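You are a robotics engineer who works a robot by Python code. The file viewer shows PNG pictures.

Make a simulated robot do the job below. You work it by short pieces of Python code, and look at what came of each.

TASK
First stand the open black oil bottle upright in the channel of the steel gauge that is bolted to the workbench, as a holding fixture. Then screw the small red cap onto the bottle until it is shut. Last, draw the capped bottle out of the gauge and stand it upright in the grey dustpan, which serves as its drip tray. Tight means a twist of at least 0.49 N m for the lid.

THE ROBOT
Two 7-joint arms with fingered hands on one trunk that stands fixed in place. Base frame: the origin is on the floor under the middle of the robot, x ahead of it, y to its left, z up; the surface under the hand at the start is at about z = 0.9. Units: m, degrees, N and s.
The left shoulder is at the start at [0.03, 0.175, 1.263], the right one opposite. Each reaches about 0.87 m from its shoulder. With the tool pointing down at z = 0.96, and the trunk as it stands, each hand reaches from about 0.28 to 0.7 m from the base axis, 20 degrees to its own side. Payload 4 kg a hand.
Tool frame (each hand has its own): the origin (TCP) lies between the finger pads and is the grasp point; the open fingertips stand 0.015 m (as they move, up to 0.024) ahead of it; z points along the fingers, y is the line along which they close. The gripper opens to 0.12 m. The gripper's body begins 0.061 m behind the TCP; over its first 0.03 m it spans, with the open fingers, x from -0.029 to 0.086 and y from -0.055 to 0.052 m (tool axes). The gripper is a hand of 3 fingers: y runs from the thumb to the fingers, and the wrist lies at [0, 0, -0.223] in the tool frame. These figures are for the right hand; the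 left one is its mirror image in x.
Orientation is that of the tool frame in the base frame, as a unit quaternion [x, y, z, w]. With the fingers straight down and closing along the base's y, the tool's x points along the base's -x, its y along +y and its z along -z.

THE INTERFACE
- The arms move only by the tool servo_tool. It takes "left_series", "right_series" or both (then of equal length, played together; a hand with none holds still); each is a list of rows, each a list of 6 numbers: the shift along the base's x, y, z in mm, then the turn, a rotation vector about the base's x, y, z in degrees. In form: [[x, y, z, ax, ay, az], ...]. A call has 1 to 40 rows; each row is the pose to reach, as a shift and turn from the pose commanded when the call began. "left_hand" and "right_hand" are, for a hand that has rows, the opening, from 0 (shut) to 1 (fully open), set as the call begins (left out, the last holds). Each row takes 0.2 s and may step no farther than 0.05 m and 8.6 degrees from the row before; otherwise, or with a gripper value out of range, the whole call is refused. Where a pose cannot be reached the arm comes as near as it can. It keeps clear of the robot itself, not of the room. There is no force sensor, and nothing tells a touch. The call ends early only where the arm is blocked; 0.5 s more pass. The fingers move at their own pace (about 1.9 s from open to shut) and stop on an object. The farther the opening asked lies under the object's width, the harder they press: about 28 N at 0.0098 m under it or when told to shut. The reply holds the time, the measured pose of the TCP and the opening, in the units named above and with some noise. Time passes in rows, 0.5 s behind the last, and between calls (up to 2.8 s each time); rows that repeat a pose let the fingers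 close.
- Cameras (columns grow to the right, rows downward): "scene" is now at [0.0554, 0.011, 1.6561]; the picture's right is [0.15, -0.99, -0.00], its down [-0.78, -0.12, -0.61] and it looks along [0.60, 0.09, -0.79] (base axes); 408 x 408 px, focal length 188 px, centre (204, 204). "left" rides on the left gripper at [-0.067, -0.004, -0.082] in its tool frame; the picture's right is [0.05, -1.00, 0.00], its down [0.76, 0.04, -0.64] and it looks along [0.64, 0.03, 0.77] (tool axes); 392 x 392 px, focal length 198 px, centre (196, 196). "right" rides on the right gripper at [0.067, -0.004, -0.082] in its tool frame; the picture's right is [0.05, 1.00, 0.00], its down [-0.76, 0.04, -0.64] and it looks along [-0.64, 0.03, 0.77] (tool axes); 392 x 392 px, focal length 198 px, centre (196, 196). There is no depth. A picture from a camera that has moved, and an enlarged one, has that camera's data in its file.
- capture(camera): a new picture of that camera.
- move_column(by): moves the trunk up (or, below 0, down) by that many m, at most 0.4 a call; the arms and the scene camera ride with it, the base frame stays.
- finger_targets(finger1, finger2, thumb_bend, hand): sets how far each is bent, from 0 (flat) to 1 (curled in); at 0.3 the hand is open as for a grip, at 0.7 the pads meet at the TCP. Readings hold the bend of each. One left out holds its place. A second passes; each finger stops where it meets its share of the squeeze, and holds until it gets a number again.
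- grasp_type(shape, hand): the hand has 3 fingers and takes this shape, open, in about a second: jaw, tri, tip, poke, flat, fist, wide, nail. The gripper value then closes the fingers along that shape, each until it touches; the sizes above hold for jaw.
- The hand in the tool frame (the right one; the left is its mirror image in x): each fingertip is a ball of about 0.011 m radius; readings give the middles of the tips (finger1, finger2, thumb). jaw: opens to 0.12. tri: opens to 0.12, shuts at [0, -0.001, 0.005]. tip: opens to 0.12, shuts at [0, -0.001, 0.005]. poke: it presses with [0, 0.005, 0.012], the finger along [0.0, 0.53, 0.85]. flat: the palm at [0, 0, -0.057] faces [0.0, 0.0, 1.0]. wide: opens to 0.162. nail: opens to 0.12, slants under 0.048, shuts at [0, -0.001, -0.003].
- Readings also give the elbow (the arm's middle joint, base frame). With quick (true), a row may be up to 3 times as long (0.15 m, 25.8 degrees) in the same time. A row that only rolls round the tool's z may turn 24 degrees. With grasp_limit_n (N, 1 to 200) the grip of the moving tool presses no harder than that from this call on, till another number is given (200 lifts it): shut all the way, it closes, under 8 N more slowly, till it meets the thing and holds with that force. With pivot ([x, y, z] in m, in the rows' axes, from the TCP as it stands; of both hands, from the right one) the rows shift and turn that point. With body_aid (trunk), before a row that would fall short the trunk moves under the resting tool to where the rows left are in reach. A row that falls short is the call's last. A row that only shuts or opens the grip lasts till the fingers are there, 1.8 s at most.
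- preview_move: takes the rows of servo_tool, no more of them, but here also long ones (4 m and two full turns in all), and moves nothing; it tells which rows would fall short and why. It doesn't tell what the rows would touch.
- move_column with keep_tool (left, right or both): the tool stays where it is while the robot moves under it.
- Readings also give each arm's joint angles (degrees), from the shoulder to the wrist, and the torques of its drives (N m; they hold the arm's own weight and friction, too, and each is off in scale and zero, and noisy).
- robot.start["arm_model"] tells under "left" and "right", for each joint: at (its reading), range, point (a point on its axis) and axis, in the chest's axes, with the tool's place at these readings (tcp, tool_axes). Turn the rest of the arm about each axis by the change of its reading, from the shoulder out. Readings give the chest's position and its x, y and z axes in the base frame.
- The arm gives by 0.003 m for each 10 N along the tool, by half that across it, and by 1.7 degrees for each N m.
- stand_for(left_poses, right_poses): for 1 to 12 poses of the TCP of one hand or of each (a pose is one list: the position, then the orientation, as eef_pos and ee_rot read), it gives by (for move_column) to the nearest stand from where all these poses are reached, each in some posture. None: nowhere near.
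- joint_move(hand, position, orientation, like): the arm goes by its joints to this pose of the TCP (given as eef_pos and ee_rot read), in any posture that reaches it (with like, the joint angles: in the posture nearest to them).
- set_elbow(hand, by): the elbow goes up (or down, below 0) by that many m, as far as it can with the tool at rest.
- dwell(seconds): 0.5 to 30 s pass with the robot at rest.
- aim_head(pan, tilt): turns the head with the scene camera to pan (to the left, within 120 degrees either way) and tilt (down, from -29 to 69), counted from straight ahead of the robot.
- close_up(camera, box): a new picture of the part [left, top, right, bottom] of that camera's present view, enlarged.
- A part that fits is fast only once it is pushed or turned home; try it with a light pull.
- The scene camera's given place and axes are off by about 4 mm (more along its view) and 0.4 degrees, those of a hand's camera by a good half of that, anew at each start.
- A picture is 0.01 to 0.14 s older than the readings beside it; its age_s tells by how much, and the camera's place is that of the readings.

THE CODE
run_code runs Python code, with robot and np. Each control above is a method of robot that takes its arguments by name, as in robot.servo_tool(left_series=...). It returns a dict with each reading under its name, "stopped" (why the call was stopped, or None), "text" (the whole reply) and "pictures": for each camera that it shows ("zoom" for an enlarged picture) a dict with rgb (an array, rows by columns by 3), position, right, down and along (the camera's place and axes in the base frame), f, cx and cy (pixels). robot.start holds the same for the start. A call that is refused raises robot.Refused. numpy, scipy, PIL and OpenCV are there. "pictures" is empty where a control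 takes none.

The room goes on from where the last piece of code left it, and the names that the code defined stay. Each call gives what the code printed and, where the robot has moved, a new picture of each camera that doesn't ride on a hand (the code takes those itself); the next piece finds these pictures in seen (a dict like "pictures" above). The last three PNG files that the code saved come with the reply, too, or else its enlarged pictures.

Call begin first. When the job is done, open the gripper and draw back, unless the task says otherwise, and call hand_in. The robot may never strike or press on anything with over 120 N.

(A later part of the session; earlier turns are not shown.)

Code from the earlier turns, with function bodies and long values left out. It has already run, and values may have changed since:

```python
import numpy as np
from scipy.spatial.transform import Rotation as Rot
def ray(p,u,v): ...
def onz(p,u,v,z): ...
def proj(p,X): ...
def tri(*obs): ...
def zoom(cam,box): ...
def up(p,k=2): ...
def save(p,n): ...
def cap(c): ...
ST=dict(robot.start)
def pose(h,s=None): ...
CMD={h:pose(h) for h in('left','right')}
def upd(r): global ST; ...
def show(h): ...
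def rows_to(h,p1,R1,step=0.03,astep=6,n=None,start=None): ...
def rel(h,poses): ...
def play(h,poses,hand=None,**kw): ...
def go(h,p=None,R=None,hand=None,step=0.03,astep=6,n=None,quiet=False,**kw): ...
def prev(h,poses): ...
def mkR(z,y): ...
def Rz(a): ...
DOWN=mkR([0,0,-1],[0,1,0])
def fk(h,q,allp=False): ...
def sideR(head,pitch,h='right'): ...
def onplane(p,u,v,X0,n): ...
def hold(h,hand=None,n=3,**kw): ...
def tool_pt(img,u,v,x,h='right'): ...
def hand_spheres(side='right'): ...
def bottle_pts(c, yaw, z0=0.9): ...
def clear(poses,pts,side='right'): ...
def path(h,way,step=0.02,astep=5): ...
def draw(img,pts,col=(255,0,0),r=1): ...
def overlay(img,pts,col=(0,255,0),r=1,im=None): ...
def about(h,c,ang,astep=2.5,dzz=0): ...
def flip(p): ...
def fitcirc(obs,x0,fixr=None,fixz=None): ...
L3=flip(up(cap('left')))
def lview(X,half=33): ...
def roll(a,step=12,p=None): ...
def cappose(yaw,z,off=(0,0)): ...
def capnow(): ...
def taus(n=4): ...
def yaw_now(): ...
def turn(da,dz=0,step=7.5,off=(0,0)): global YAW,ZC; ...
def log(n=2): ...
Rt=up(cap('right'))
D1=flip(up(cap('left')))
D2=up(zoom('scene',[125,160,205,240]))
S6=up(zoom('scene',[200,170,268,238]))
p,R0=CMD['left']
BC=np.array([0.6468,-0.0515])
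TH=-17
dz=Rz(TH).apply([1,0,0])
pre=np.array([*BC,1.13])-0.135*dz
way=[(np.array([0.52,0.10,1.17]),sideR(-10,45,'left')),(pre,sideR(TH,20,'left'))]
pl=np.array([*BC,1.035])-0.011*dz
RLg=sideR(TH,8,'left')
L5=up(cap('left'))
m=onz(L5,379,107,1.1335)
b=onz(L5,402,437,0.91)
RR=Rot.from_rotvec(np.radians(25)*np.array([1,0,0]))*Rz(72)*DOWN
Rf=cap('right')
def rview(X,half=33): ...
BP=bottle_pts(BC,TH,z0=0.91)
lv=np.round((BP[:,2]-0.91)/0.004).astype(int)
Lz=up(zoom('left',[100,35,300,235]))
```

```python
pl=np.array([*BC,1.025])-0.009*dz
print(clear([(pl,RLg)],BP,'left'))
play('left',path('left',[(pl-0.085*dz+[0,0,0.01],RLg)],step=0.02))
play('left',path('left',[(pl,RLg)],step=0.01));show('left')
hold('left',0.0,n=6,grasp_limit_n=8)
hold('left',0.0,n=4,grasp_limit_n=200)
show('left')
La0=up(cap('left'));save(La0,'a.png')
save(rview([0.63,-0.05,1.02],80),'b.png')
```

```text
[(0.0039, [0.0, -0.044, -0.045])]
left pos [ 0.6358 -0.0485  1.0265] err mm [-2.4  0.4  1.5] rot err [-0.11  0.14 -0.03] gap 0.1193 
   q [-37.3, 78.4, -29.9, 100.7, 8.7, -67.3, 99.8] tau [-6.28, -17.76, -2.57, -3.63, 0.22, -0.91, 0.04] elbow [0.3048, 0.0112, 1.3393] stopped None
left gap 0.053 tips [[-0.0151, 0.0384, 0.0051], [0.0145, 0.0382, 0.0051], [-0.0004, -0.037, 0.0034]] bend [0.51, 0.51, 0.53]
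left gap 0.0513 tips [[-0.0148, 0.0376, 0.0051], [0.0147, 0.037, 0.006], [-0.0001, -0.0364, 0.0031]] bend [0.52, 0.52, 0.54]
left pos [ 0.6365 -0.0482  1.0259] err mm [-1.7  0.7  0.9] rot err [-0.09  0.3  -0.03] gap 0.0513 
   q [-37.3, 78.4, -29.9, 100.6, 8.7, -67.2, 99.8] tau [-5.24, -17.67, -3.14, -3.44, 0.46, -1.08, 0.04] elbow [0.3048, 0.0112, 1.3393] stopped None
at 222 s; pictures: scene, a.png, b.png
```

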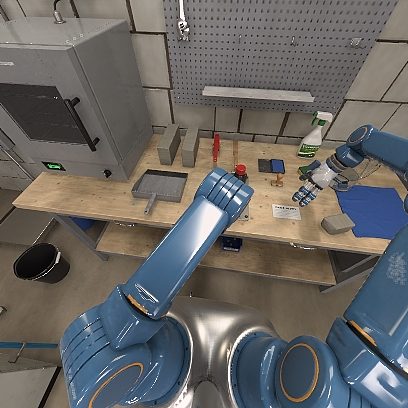

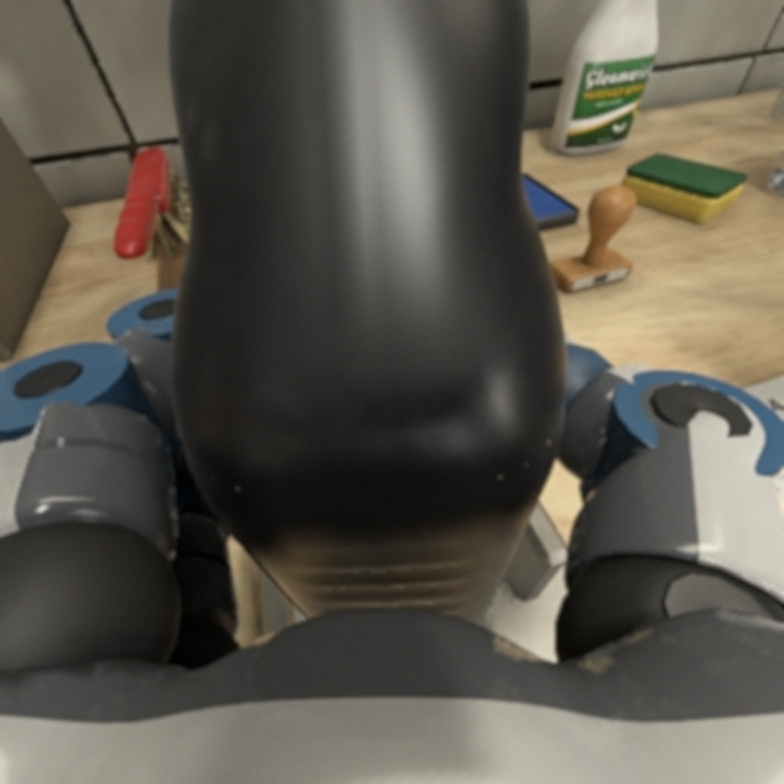

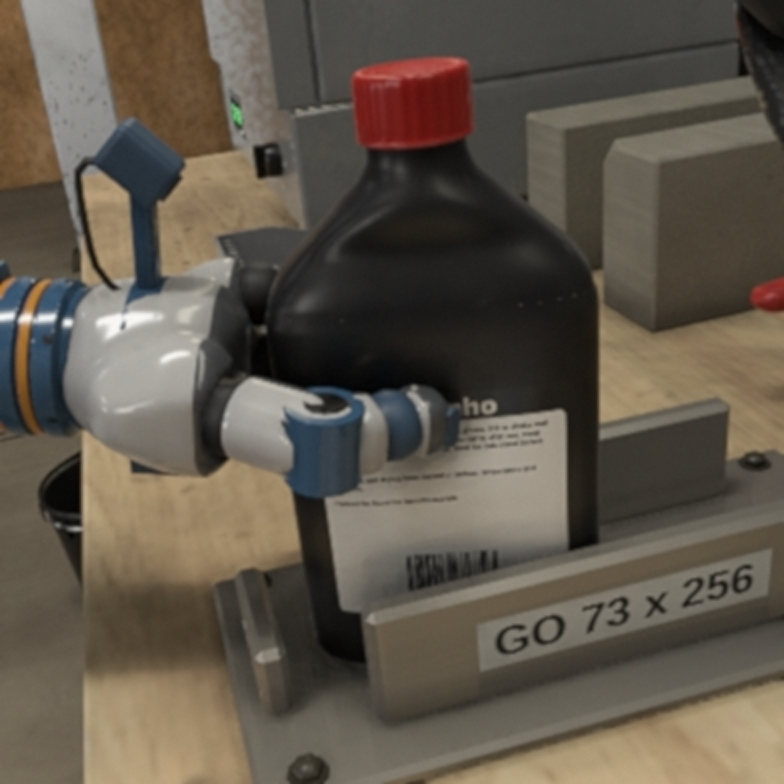

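```python
play('left',about('left',BC,10,astep=2));show('left')
p,R=CMD['left']
go('left',p+[0,0,0.02],step=0.005)
go('left',p+[0,0,0.10],step=0.01)
hold('left',n=3)
La1=up(cap('left'));save(np.hstack([La0['rgb'],La1['rgb']]),'a.png')
Rv=rview([0.64,-0.05,1.08],80);save(Rv,'b.png')
```

```text
left pos [ 0.6376 -0.0493  1.0255] err mm [-0.3  1.1  0.5] rot err [-0.1   0.22 -0.39] gap 0.051 
   q [-40.6, 79.8, -28.0, 98.5, 24.3, -64.2, 94.0] tau [-6.23, -17.74, -2.77, -4.35, 0.32, -1.18, 0.09] elbow [0.2932, -0.0051, 1.3414] stopped None
left pos [ 0.6365 -0.0497  1.0457] err mm [-1.4  0.7  0.7] rot err [-0.08  0.13 -0.06] gap 0.0514 
   q [-41.6, 76.6, -28.0, 100.5, 24.2, -63.2, 93.1] tau [-7.63, -21.67, -4.02, -6.86, 0.23, -2.63, 0.0] elbow [0.2897, -0.0042, 1.3594] stopped None
left pos [ 0.6363 -0.0486  1.1272] err mm [-1.6  1.8  2.2] rot err [-0.08  0.13 -0.06] gap 0.0514 
   q [-46.2, 64.5, -30.1, 106.5, 23.6, -56.9, 89.9] tau [-7.62, -20.46, -3.58, -7.88, 0.11, -2.77, 0.01] elbow [0.2585, 0.0118, 1.4242] stopped None
left gap 0.0514 tips [[-0.0152, 0.0373, 0.0048], [0.016, 0.0376, 0.0048], [-0.0001, -0.0364, 0.0031]] bend [0.52, 0.52, 0.54]
at 229 s; pictures: scene, a.png, b.png
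```

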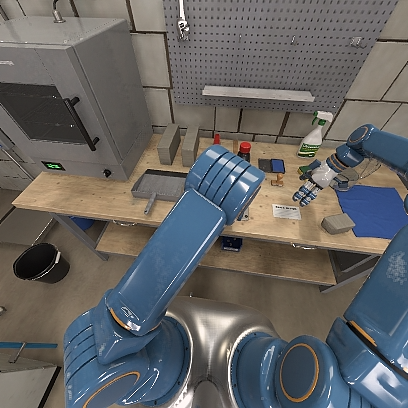

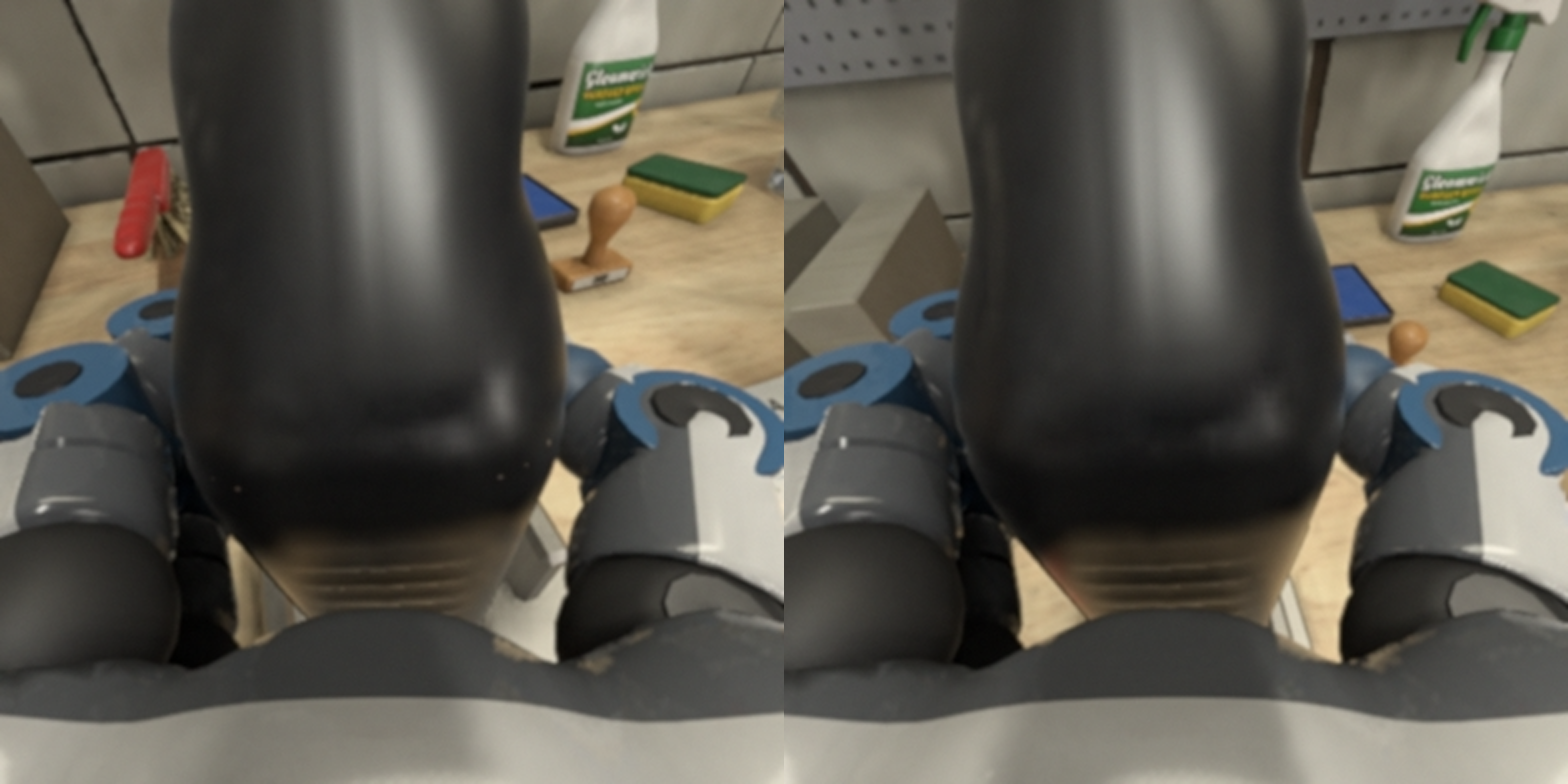

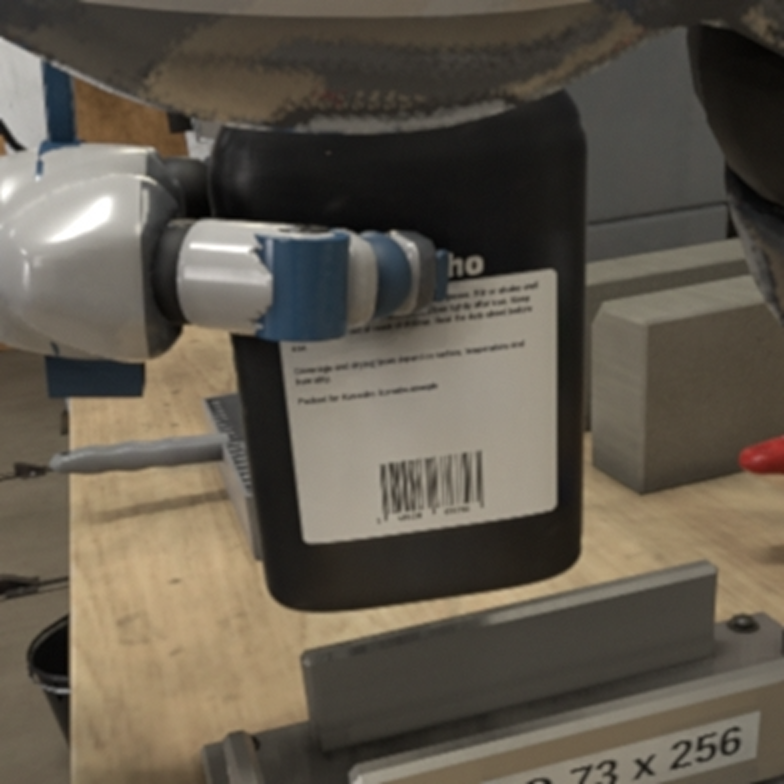

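```python
HD=18;RD=sideR(HD,8,'left');dD=Rz(HD).apply([1,0,0])
TD=np.array([0.708,0.338,0])-0.009*dD
play('left',path('left',[(np.array([0.66,0.15,1.125]),sideR(3,8,'left')),(TD+[0,0,1.125],RD)],step=0.013,astep=2));show('left')
go('left',TD+[0,0,1.085],RD,step=0.008)
go('right',[0.57,-0.12,1.13],RR,step=0.025)
Rv=rview([0.69,0.335,1.03],66)
BP=bottle_pts([0.708,0.338],HD,z0=0.97);lv=np.round((BP[:,2]-0.97)/0.004).astype(int)
save(overlay(Rv,BP[np.isin(lv,[0,34,51])]),'b.png')
La1=up(cap('left'));save(np.hstack([La0['rgb'],La1['rgb']]),'a.png')
```

```text
left pos [0.699  0.3366 1.1273] err mm [-0.4  1.4  2.3] rot err [-0.24 -0.08 -0.54] gap 0.0514 
   q [-16.3, 59.2, -44.2, 98.3, 7.7, -52.1, 103.7] tau [-8.6, -21.13, -4.74, -8.49, 0.52, -2.6, 0.04] elbow [0.3211, 0.1667, 1.4017] stopped None
left pos [0.6983 0.3358 1.0858] err mm [-1.1  0.6  0.8] rot err [-0.32 -0.01 -0.44] gap 0.0514 
   q [-13.0, 64.2, -42.1, 95.8, 9.2, -55.4, 103.7] tau [-8.64, -21.23, -4.74, -8.16, 0.55, -2.76, 0.08] elbow [0.3422, 0.1719, 1.3719] stopped None
right pos [ 0.5707 -0.1197  1.131 ] err mm [0.7 0.3 1. ] rot err [ 0.08  0.1  -0.07] gap 0.1196 
   q [11.3, 44.2, 17.8, 76.5, -8.3, 60.7, -156.1] tau [-5.23, -16.11, 3.9, -4.24, 0.52, -0.11, 0.03] elbow [0.2821, -0.2849, 1.4304] stopped None
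at 239 s; pictures: scene, b.png, a.png
```

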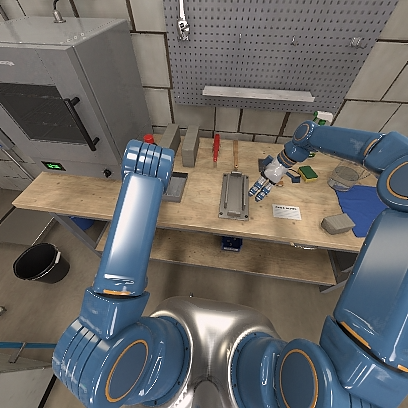

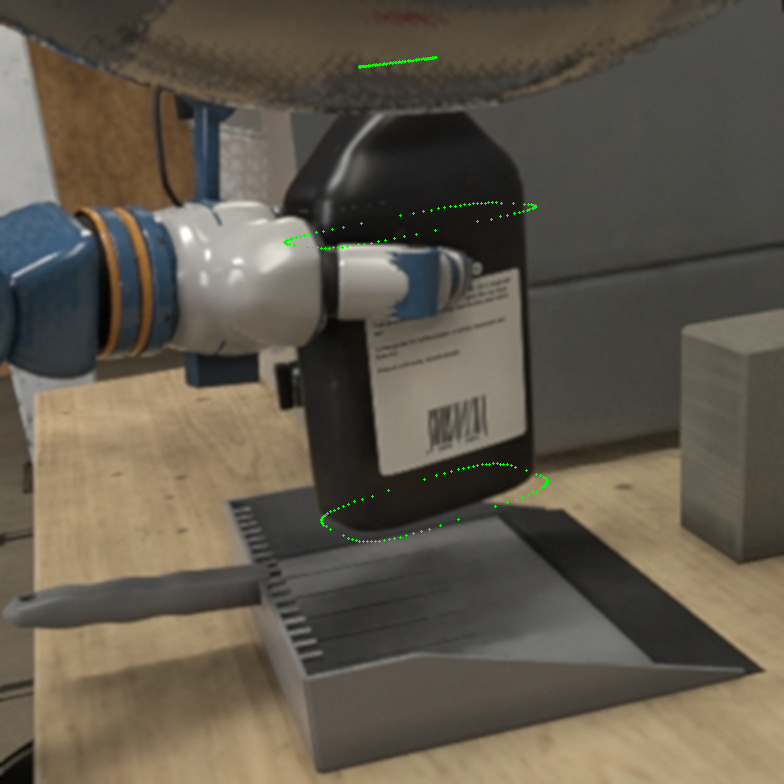

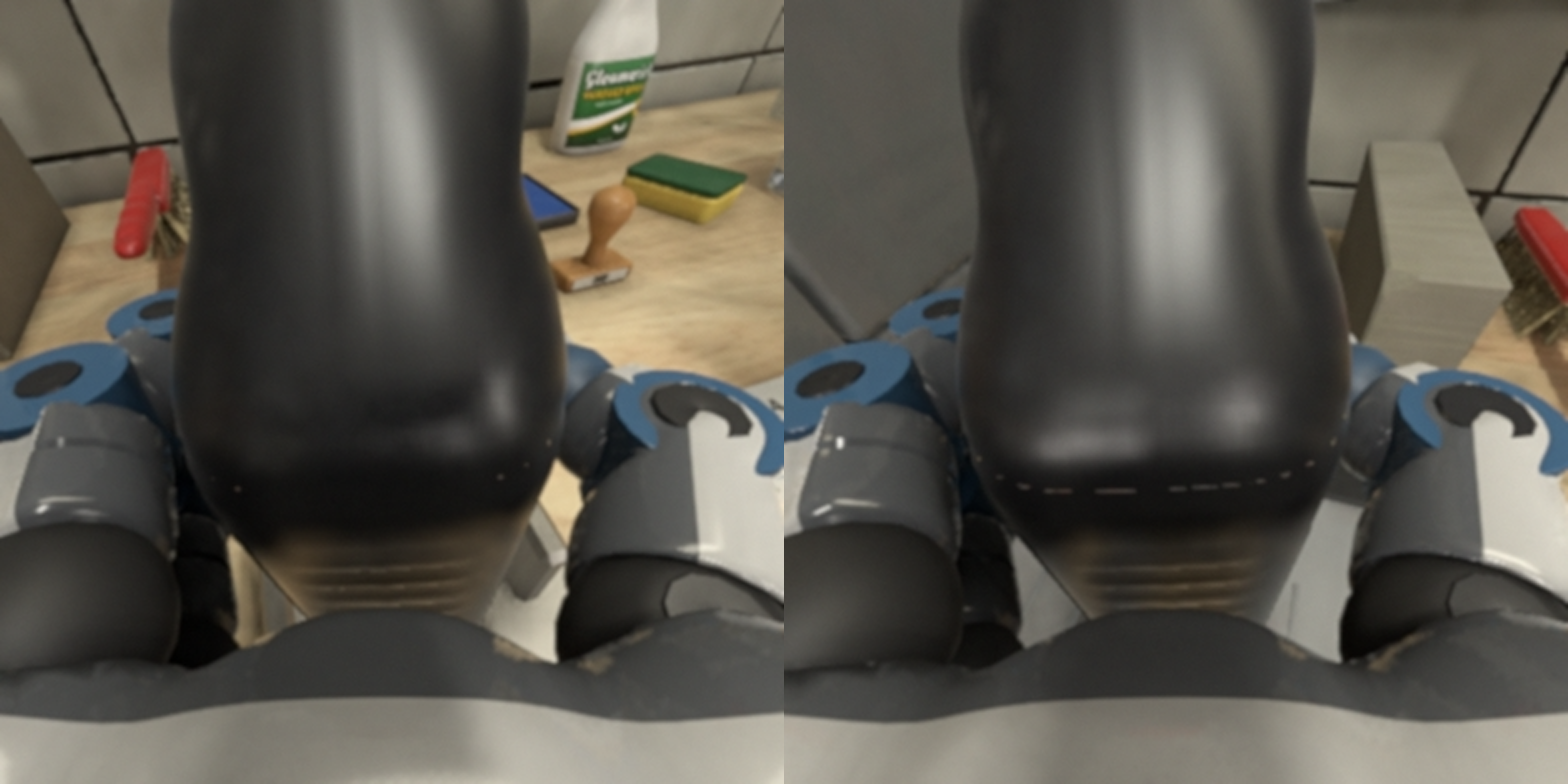

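```python
go('left',TD+[0,0,1.032],RD,step=0.007)
for z in np.arange(1.028,1.004,-0.002):
    go('left',TD+[0,0,z],RD,n=2,quiet=True)
    t=ST['left_joint torques'];print(round(z,3),ST['left_eef_pos'],t)
    if t[5]>-1.5: break
Rv=rview([0.69,0.335,1.0],66);save(Rv,'b.png')
La1=up(cap('left'));save(np.hstack([La0['rgb'],La1['rgb']]),'a.png')
```

```text
left pos [0.6985 0.3364 1.0331] err mm [-0.9  1.2  1.1] rot err [-0.33 -0.01 -0.6 ] gap 0.0514 
   q [-9.7, 71.6, -40.7, 91.4, 11.4, -58.4, 104.4] tau [-9.07, -23.09, -5.43, -7.42, 0.64, -2.59, 0.04] elbow [0.3552, 0.1733, 1.33] stopped None
1.028 [0.6985, 0.337, 1.0291] [-8.89, -22.53, -5.16, -7.65, 0.71, -2.67, 0.01]
1.026 [0.6978, 0.3379, 1.0281] [-8.81, -22.15, -5.08, -7.95, 0.7, -2.65, 0.03]
1.024 [0.6989, 0.3372, 1.026] [-9.29, -23.5, -5.23, -7.47, 0.69, -2.59, 0.0]
1.022 [0.6971, 0.3357, 1.024] [-9.43, -22.82, -5.29, -7.53, 0.72, -2.61, 0.02]
1.02 [0.6967, 0.3361, 1.0213] [-8.62, -21.87, -4.97, -7.31, 0.68, -2.54, 0.02]
1.018 [0.6983, 0.3359, 1.0212] [-7.29, -19.83, -4.47, -6.23, 0.5, -1.79, 0.02]
1.016 [0.6984, 0.336, 1.0209] [-7.12, -18.19, -3.53, -4.38, 0.19, -1.09, -0.02]
at 246 s; pictures: scene, b.png, a.png
```

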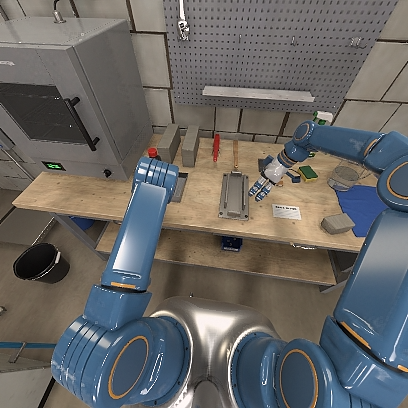

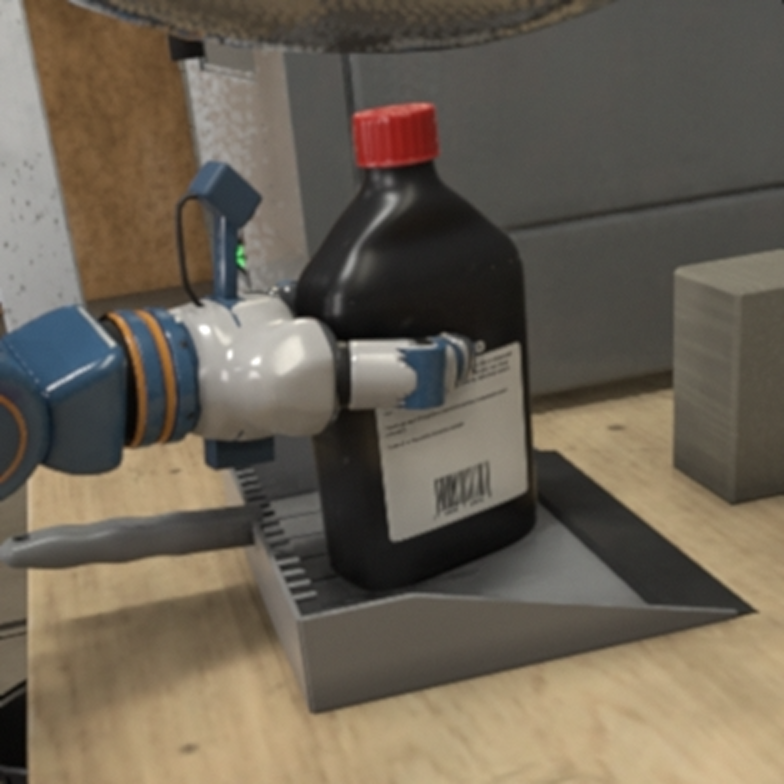

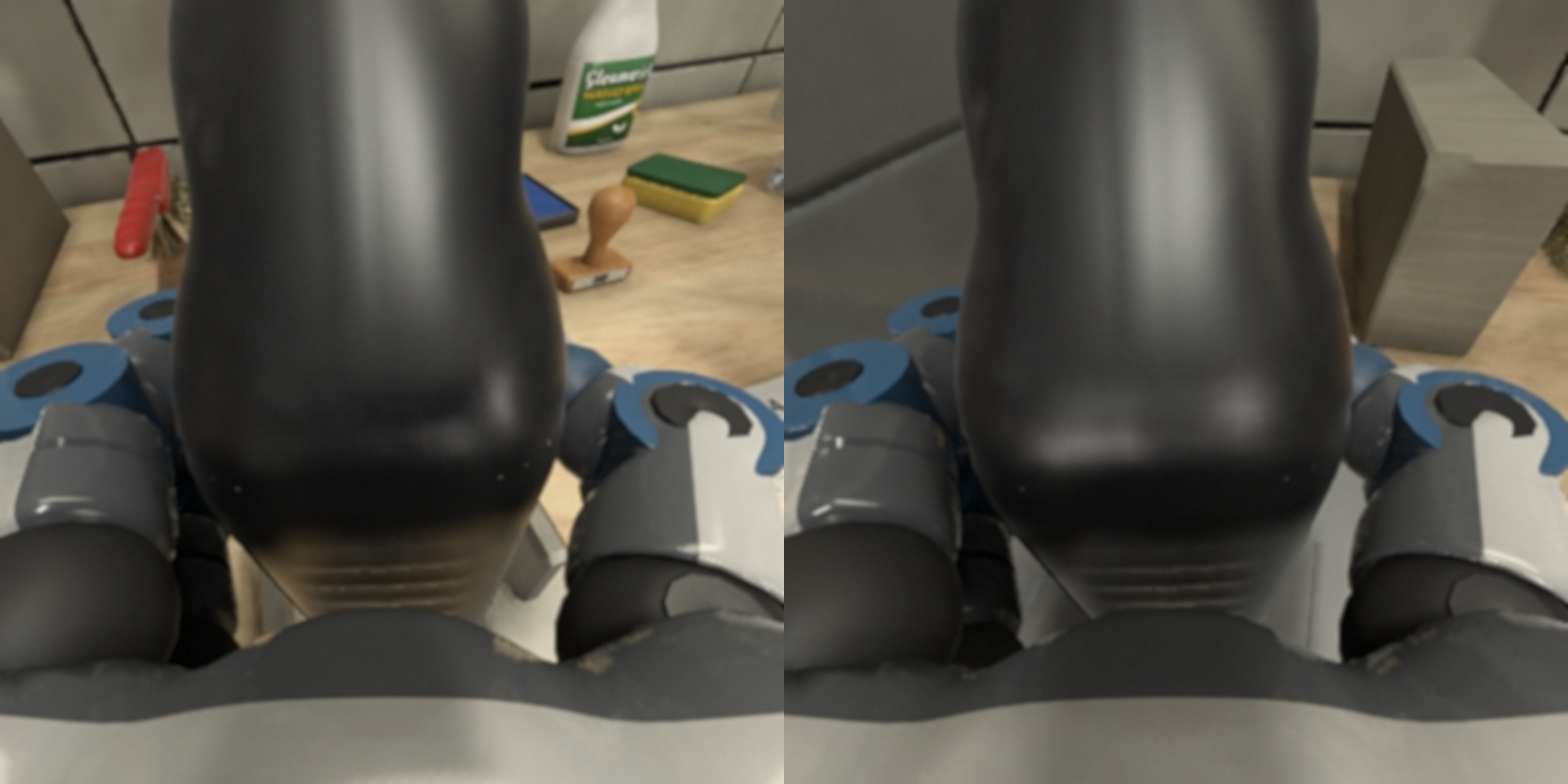

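```python
go('left',TD+[0,0,1.0175],RD,n=2,quiet=True)
hold('left',0.47,n=4)
hold('left',1.0,n=5)
p=CMD['left'][0]
go('left',p-0.03*dD+[0,0,0.008],RD,step=0.01,quiet=True)
go('left',p-0.10*dD+[0,0,0.04],sideR(HD,15,'left'),step=0.015,quiet=True)
go('left',p-0.16*dD+[0,0,0.14],sideR(HD,25,'left'),step=0.025)
upd(robot.dwell(seconds=2))
Rv=rview([0.70,0.335,1.0],66);save(Rv,'b.png')
save(up(cap('left')),'a.png')
```

```text
left gap 0.0569 tips [[-0.0163, 0.0394, 0.0046], [0.0156, 0.0397, 0.0054], [-0.0001, -0.0385, 0.0024]] bend [0.5, 0.51, 0.51]
left gap 0.1195 tips [[-0.0168, 0.0702, 0.0054], [0.0151, 0.0716, 0.0056], [0.0002, -0.0717, 0.003]] bend [0.3, 0.29, 0.3]
left pos [0.5479 0.288  1.1586] err mm [0.6 2.2 1.1] rot err [-0.08  0.05  0.11] gap 0.1194 
   q [-36.1, 34.6, -51.8, 131.5, 7.4, -42.4, 94.5] tau [-3.94, -8.33, -1.67, -4.82, 0.07, -0.74, 0.02] elbow [0.2139, 0.1733, 1.5248] stopped None
at 257 s; pictures: scene, b.png, a.png
```

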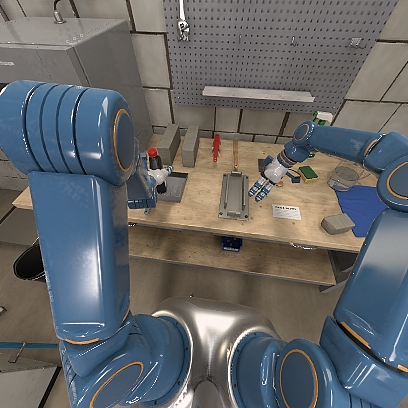

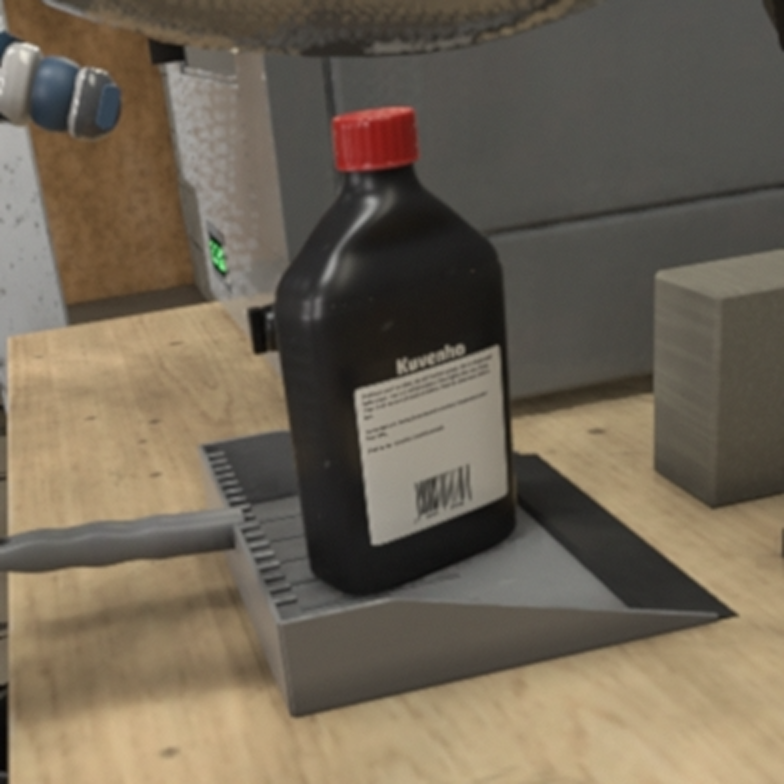

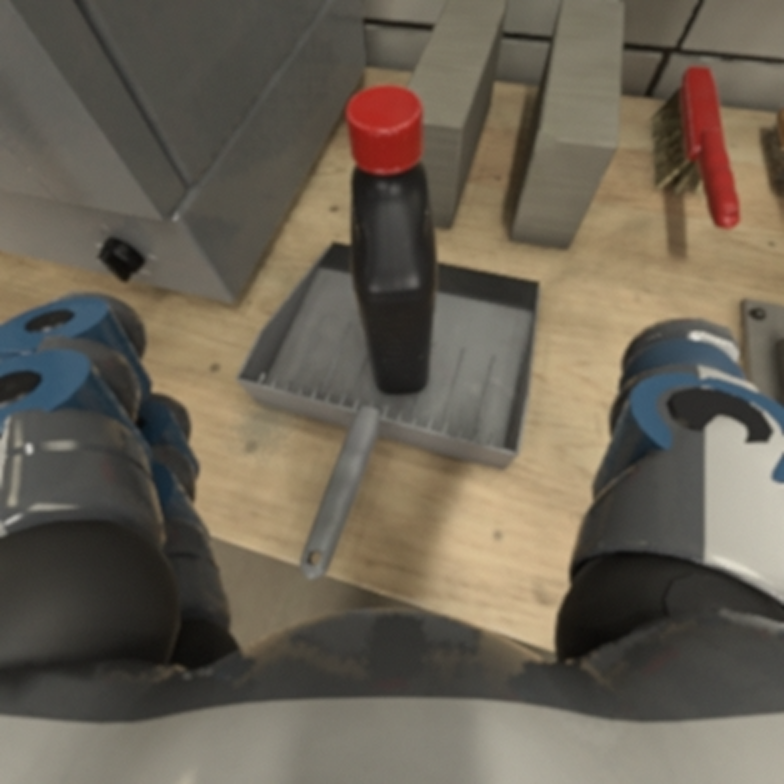

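```python
go('left',[0.50,0.30,1.26],sideR(10,60,'left'),step=0.025)
go('right',[0.50,-0.25,1.26],Rz(40)*DOWN,step=0.025)
r=upd(robot.move_column(by=0.02))
save(up(zoom('scene',[120,120,260,260])),'a.png')
save(up(zoom('scene',[215,115,375,275])),'b.png')
save(flip(up(cap('right'))),'c.png')
```

```text
left pos [0.4983 0.3027 1.2625] err mm [-1.7  2.7  2.5] rot err [-0.34  0.06  0.13] gap 0.1194 
   q [-64.0, 19.0, -82.1, 109.0, 5.6, 32.7, 79.7] tau [-3.1, -0.86, -0.43, -7.36, 0.18, -0.46, 0.07] elbow [0.1148, 0.2026, 1.5658] stopped None
right pos [ 0.4997 -0.2474  1.2621] err mm [-0.3  2.6  2.1] rot err [ 0.15 -0.07  0.09] gap 0.1196 
   q [1.4, 23.0, 4.1, 81.3, -22.1, 77.6, -122.5] tau [-4.12, -12.24, 2.18, -5.46, 0.09, -0.05, 0.04] elbow [0.1908, -0.2748, 1.5183] stopped None
at 263 s; pictures: scene, a.png, b.png, c.png
```

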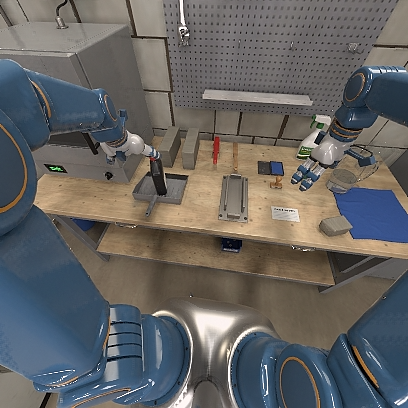

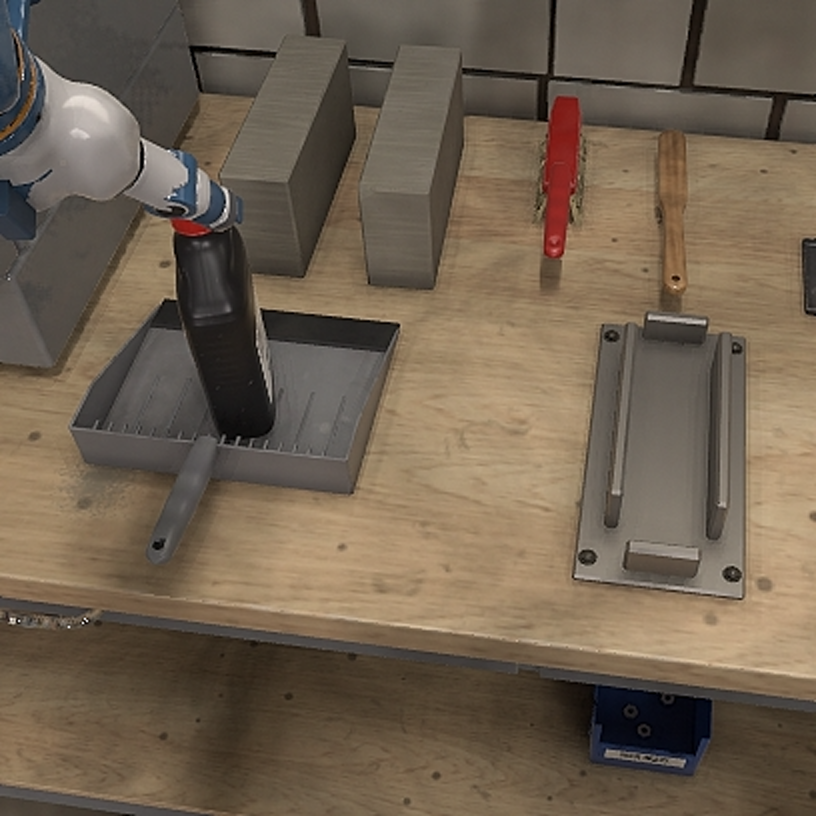

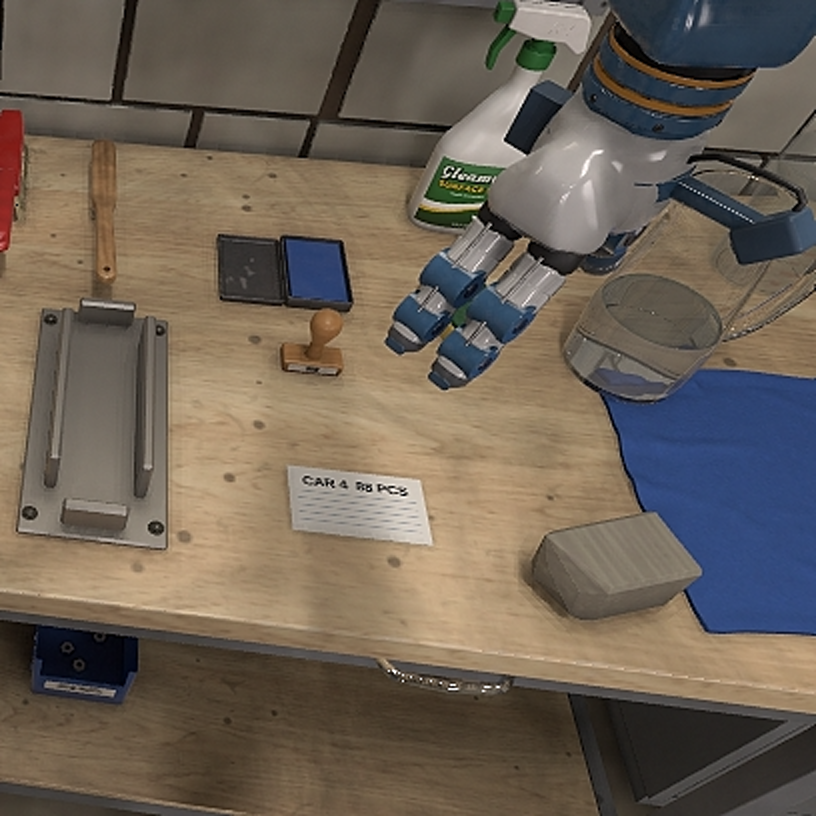

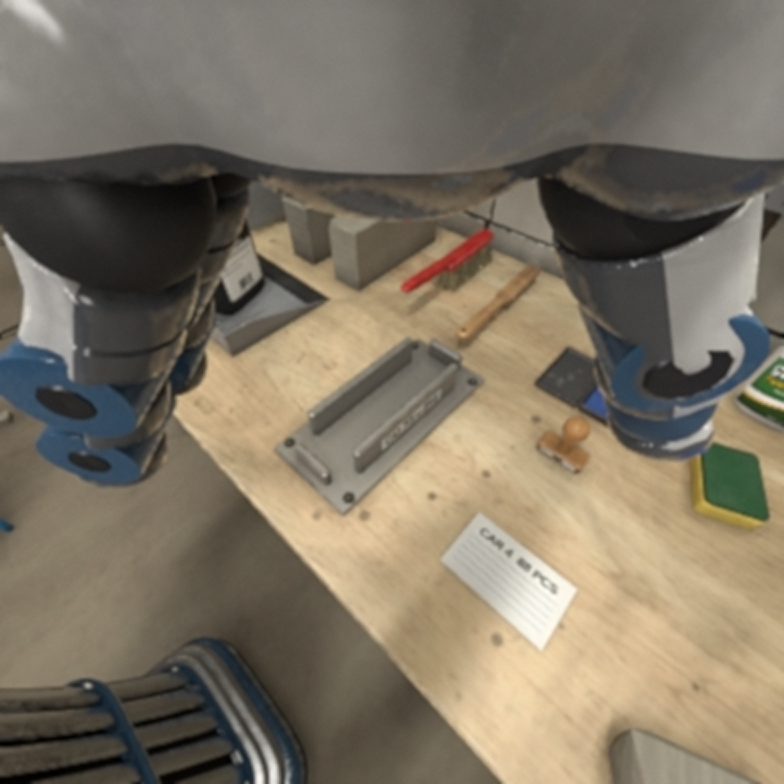

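Request:
hand_in()

```text
Handed in.
```

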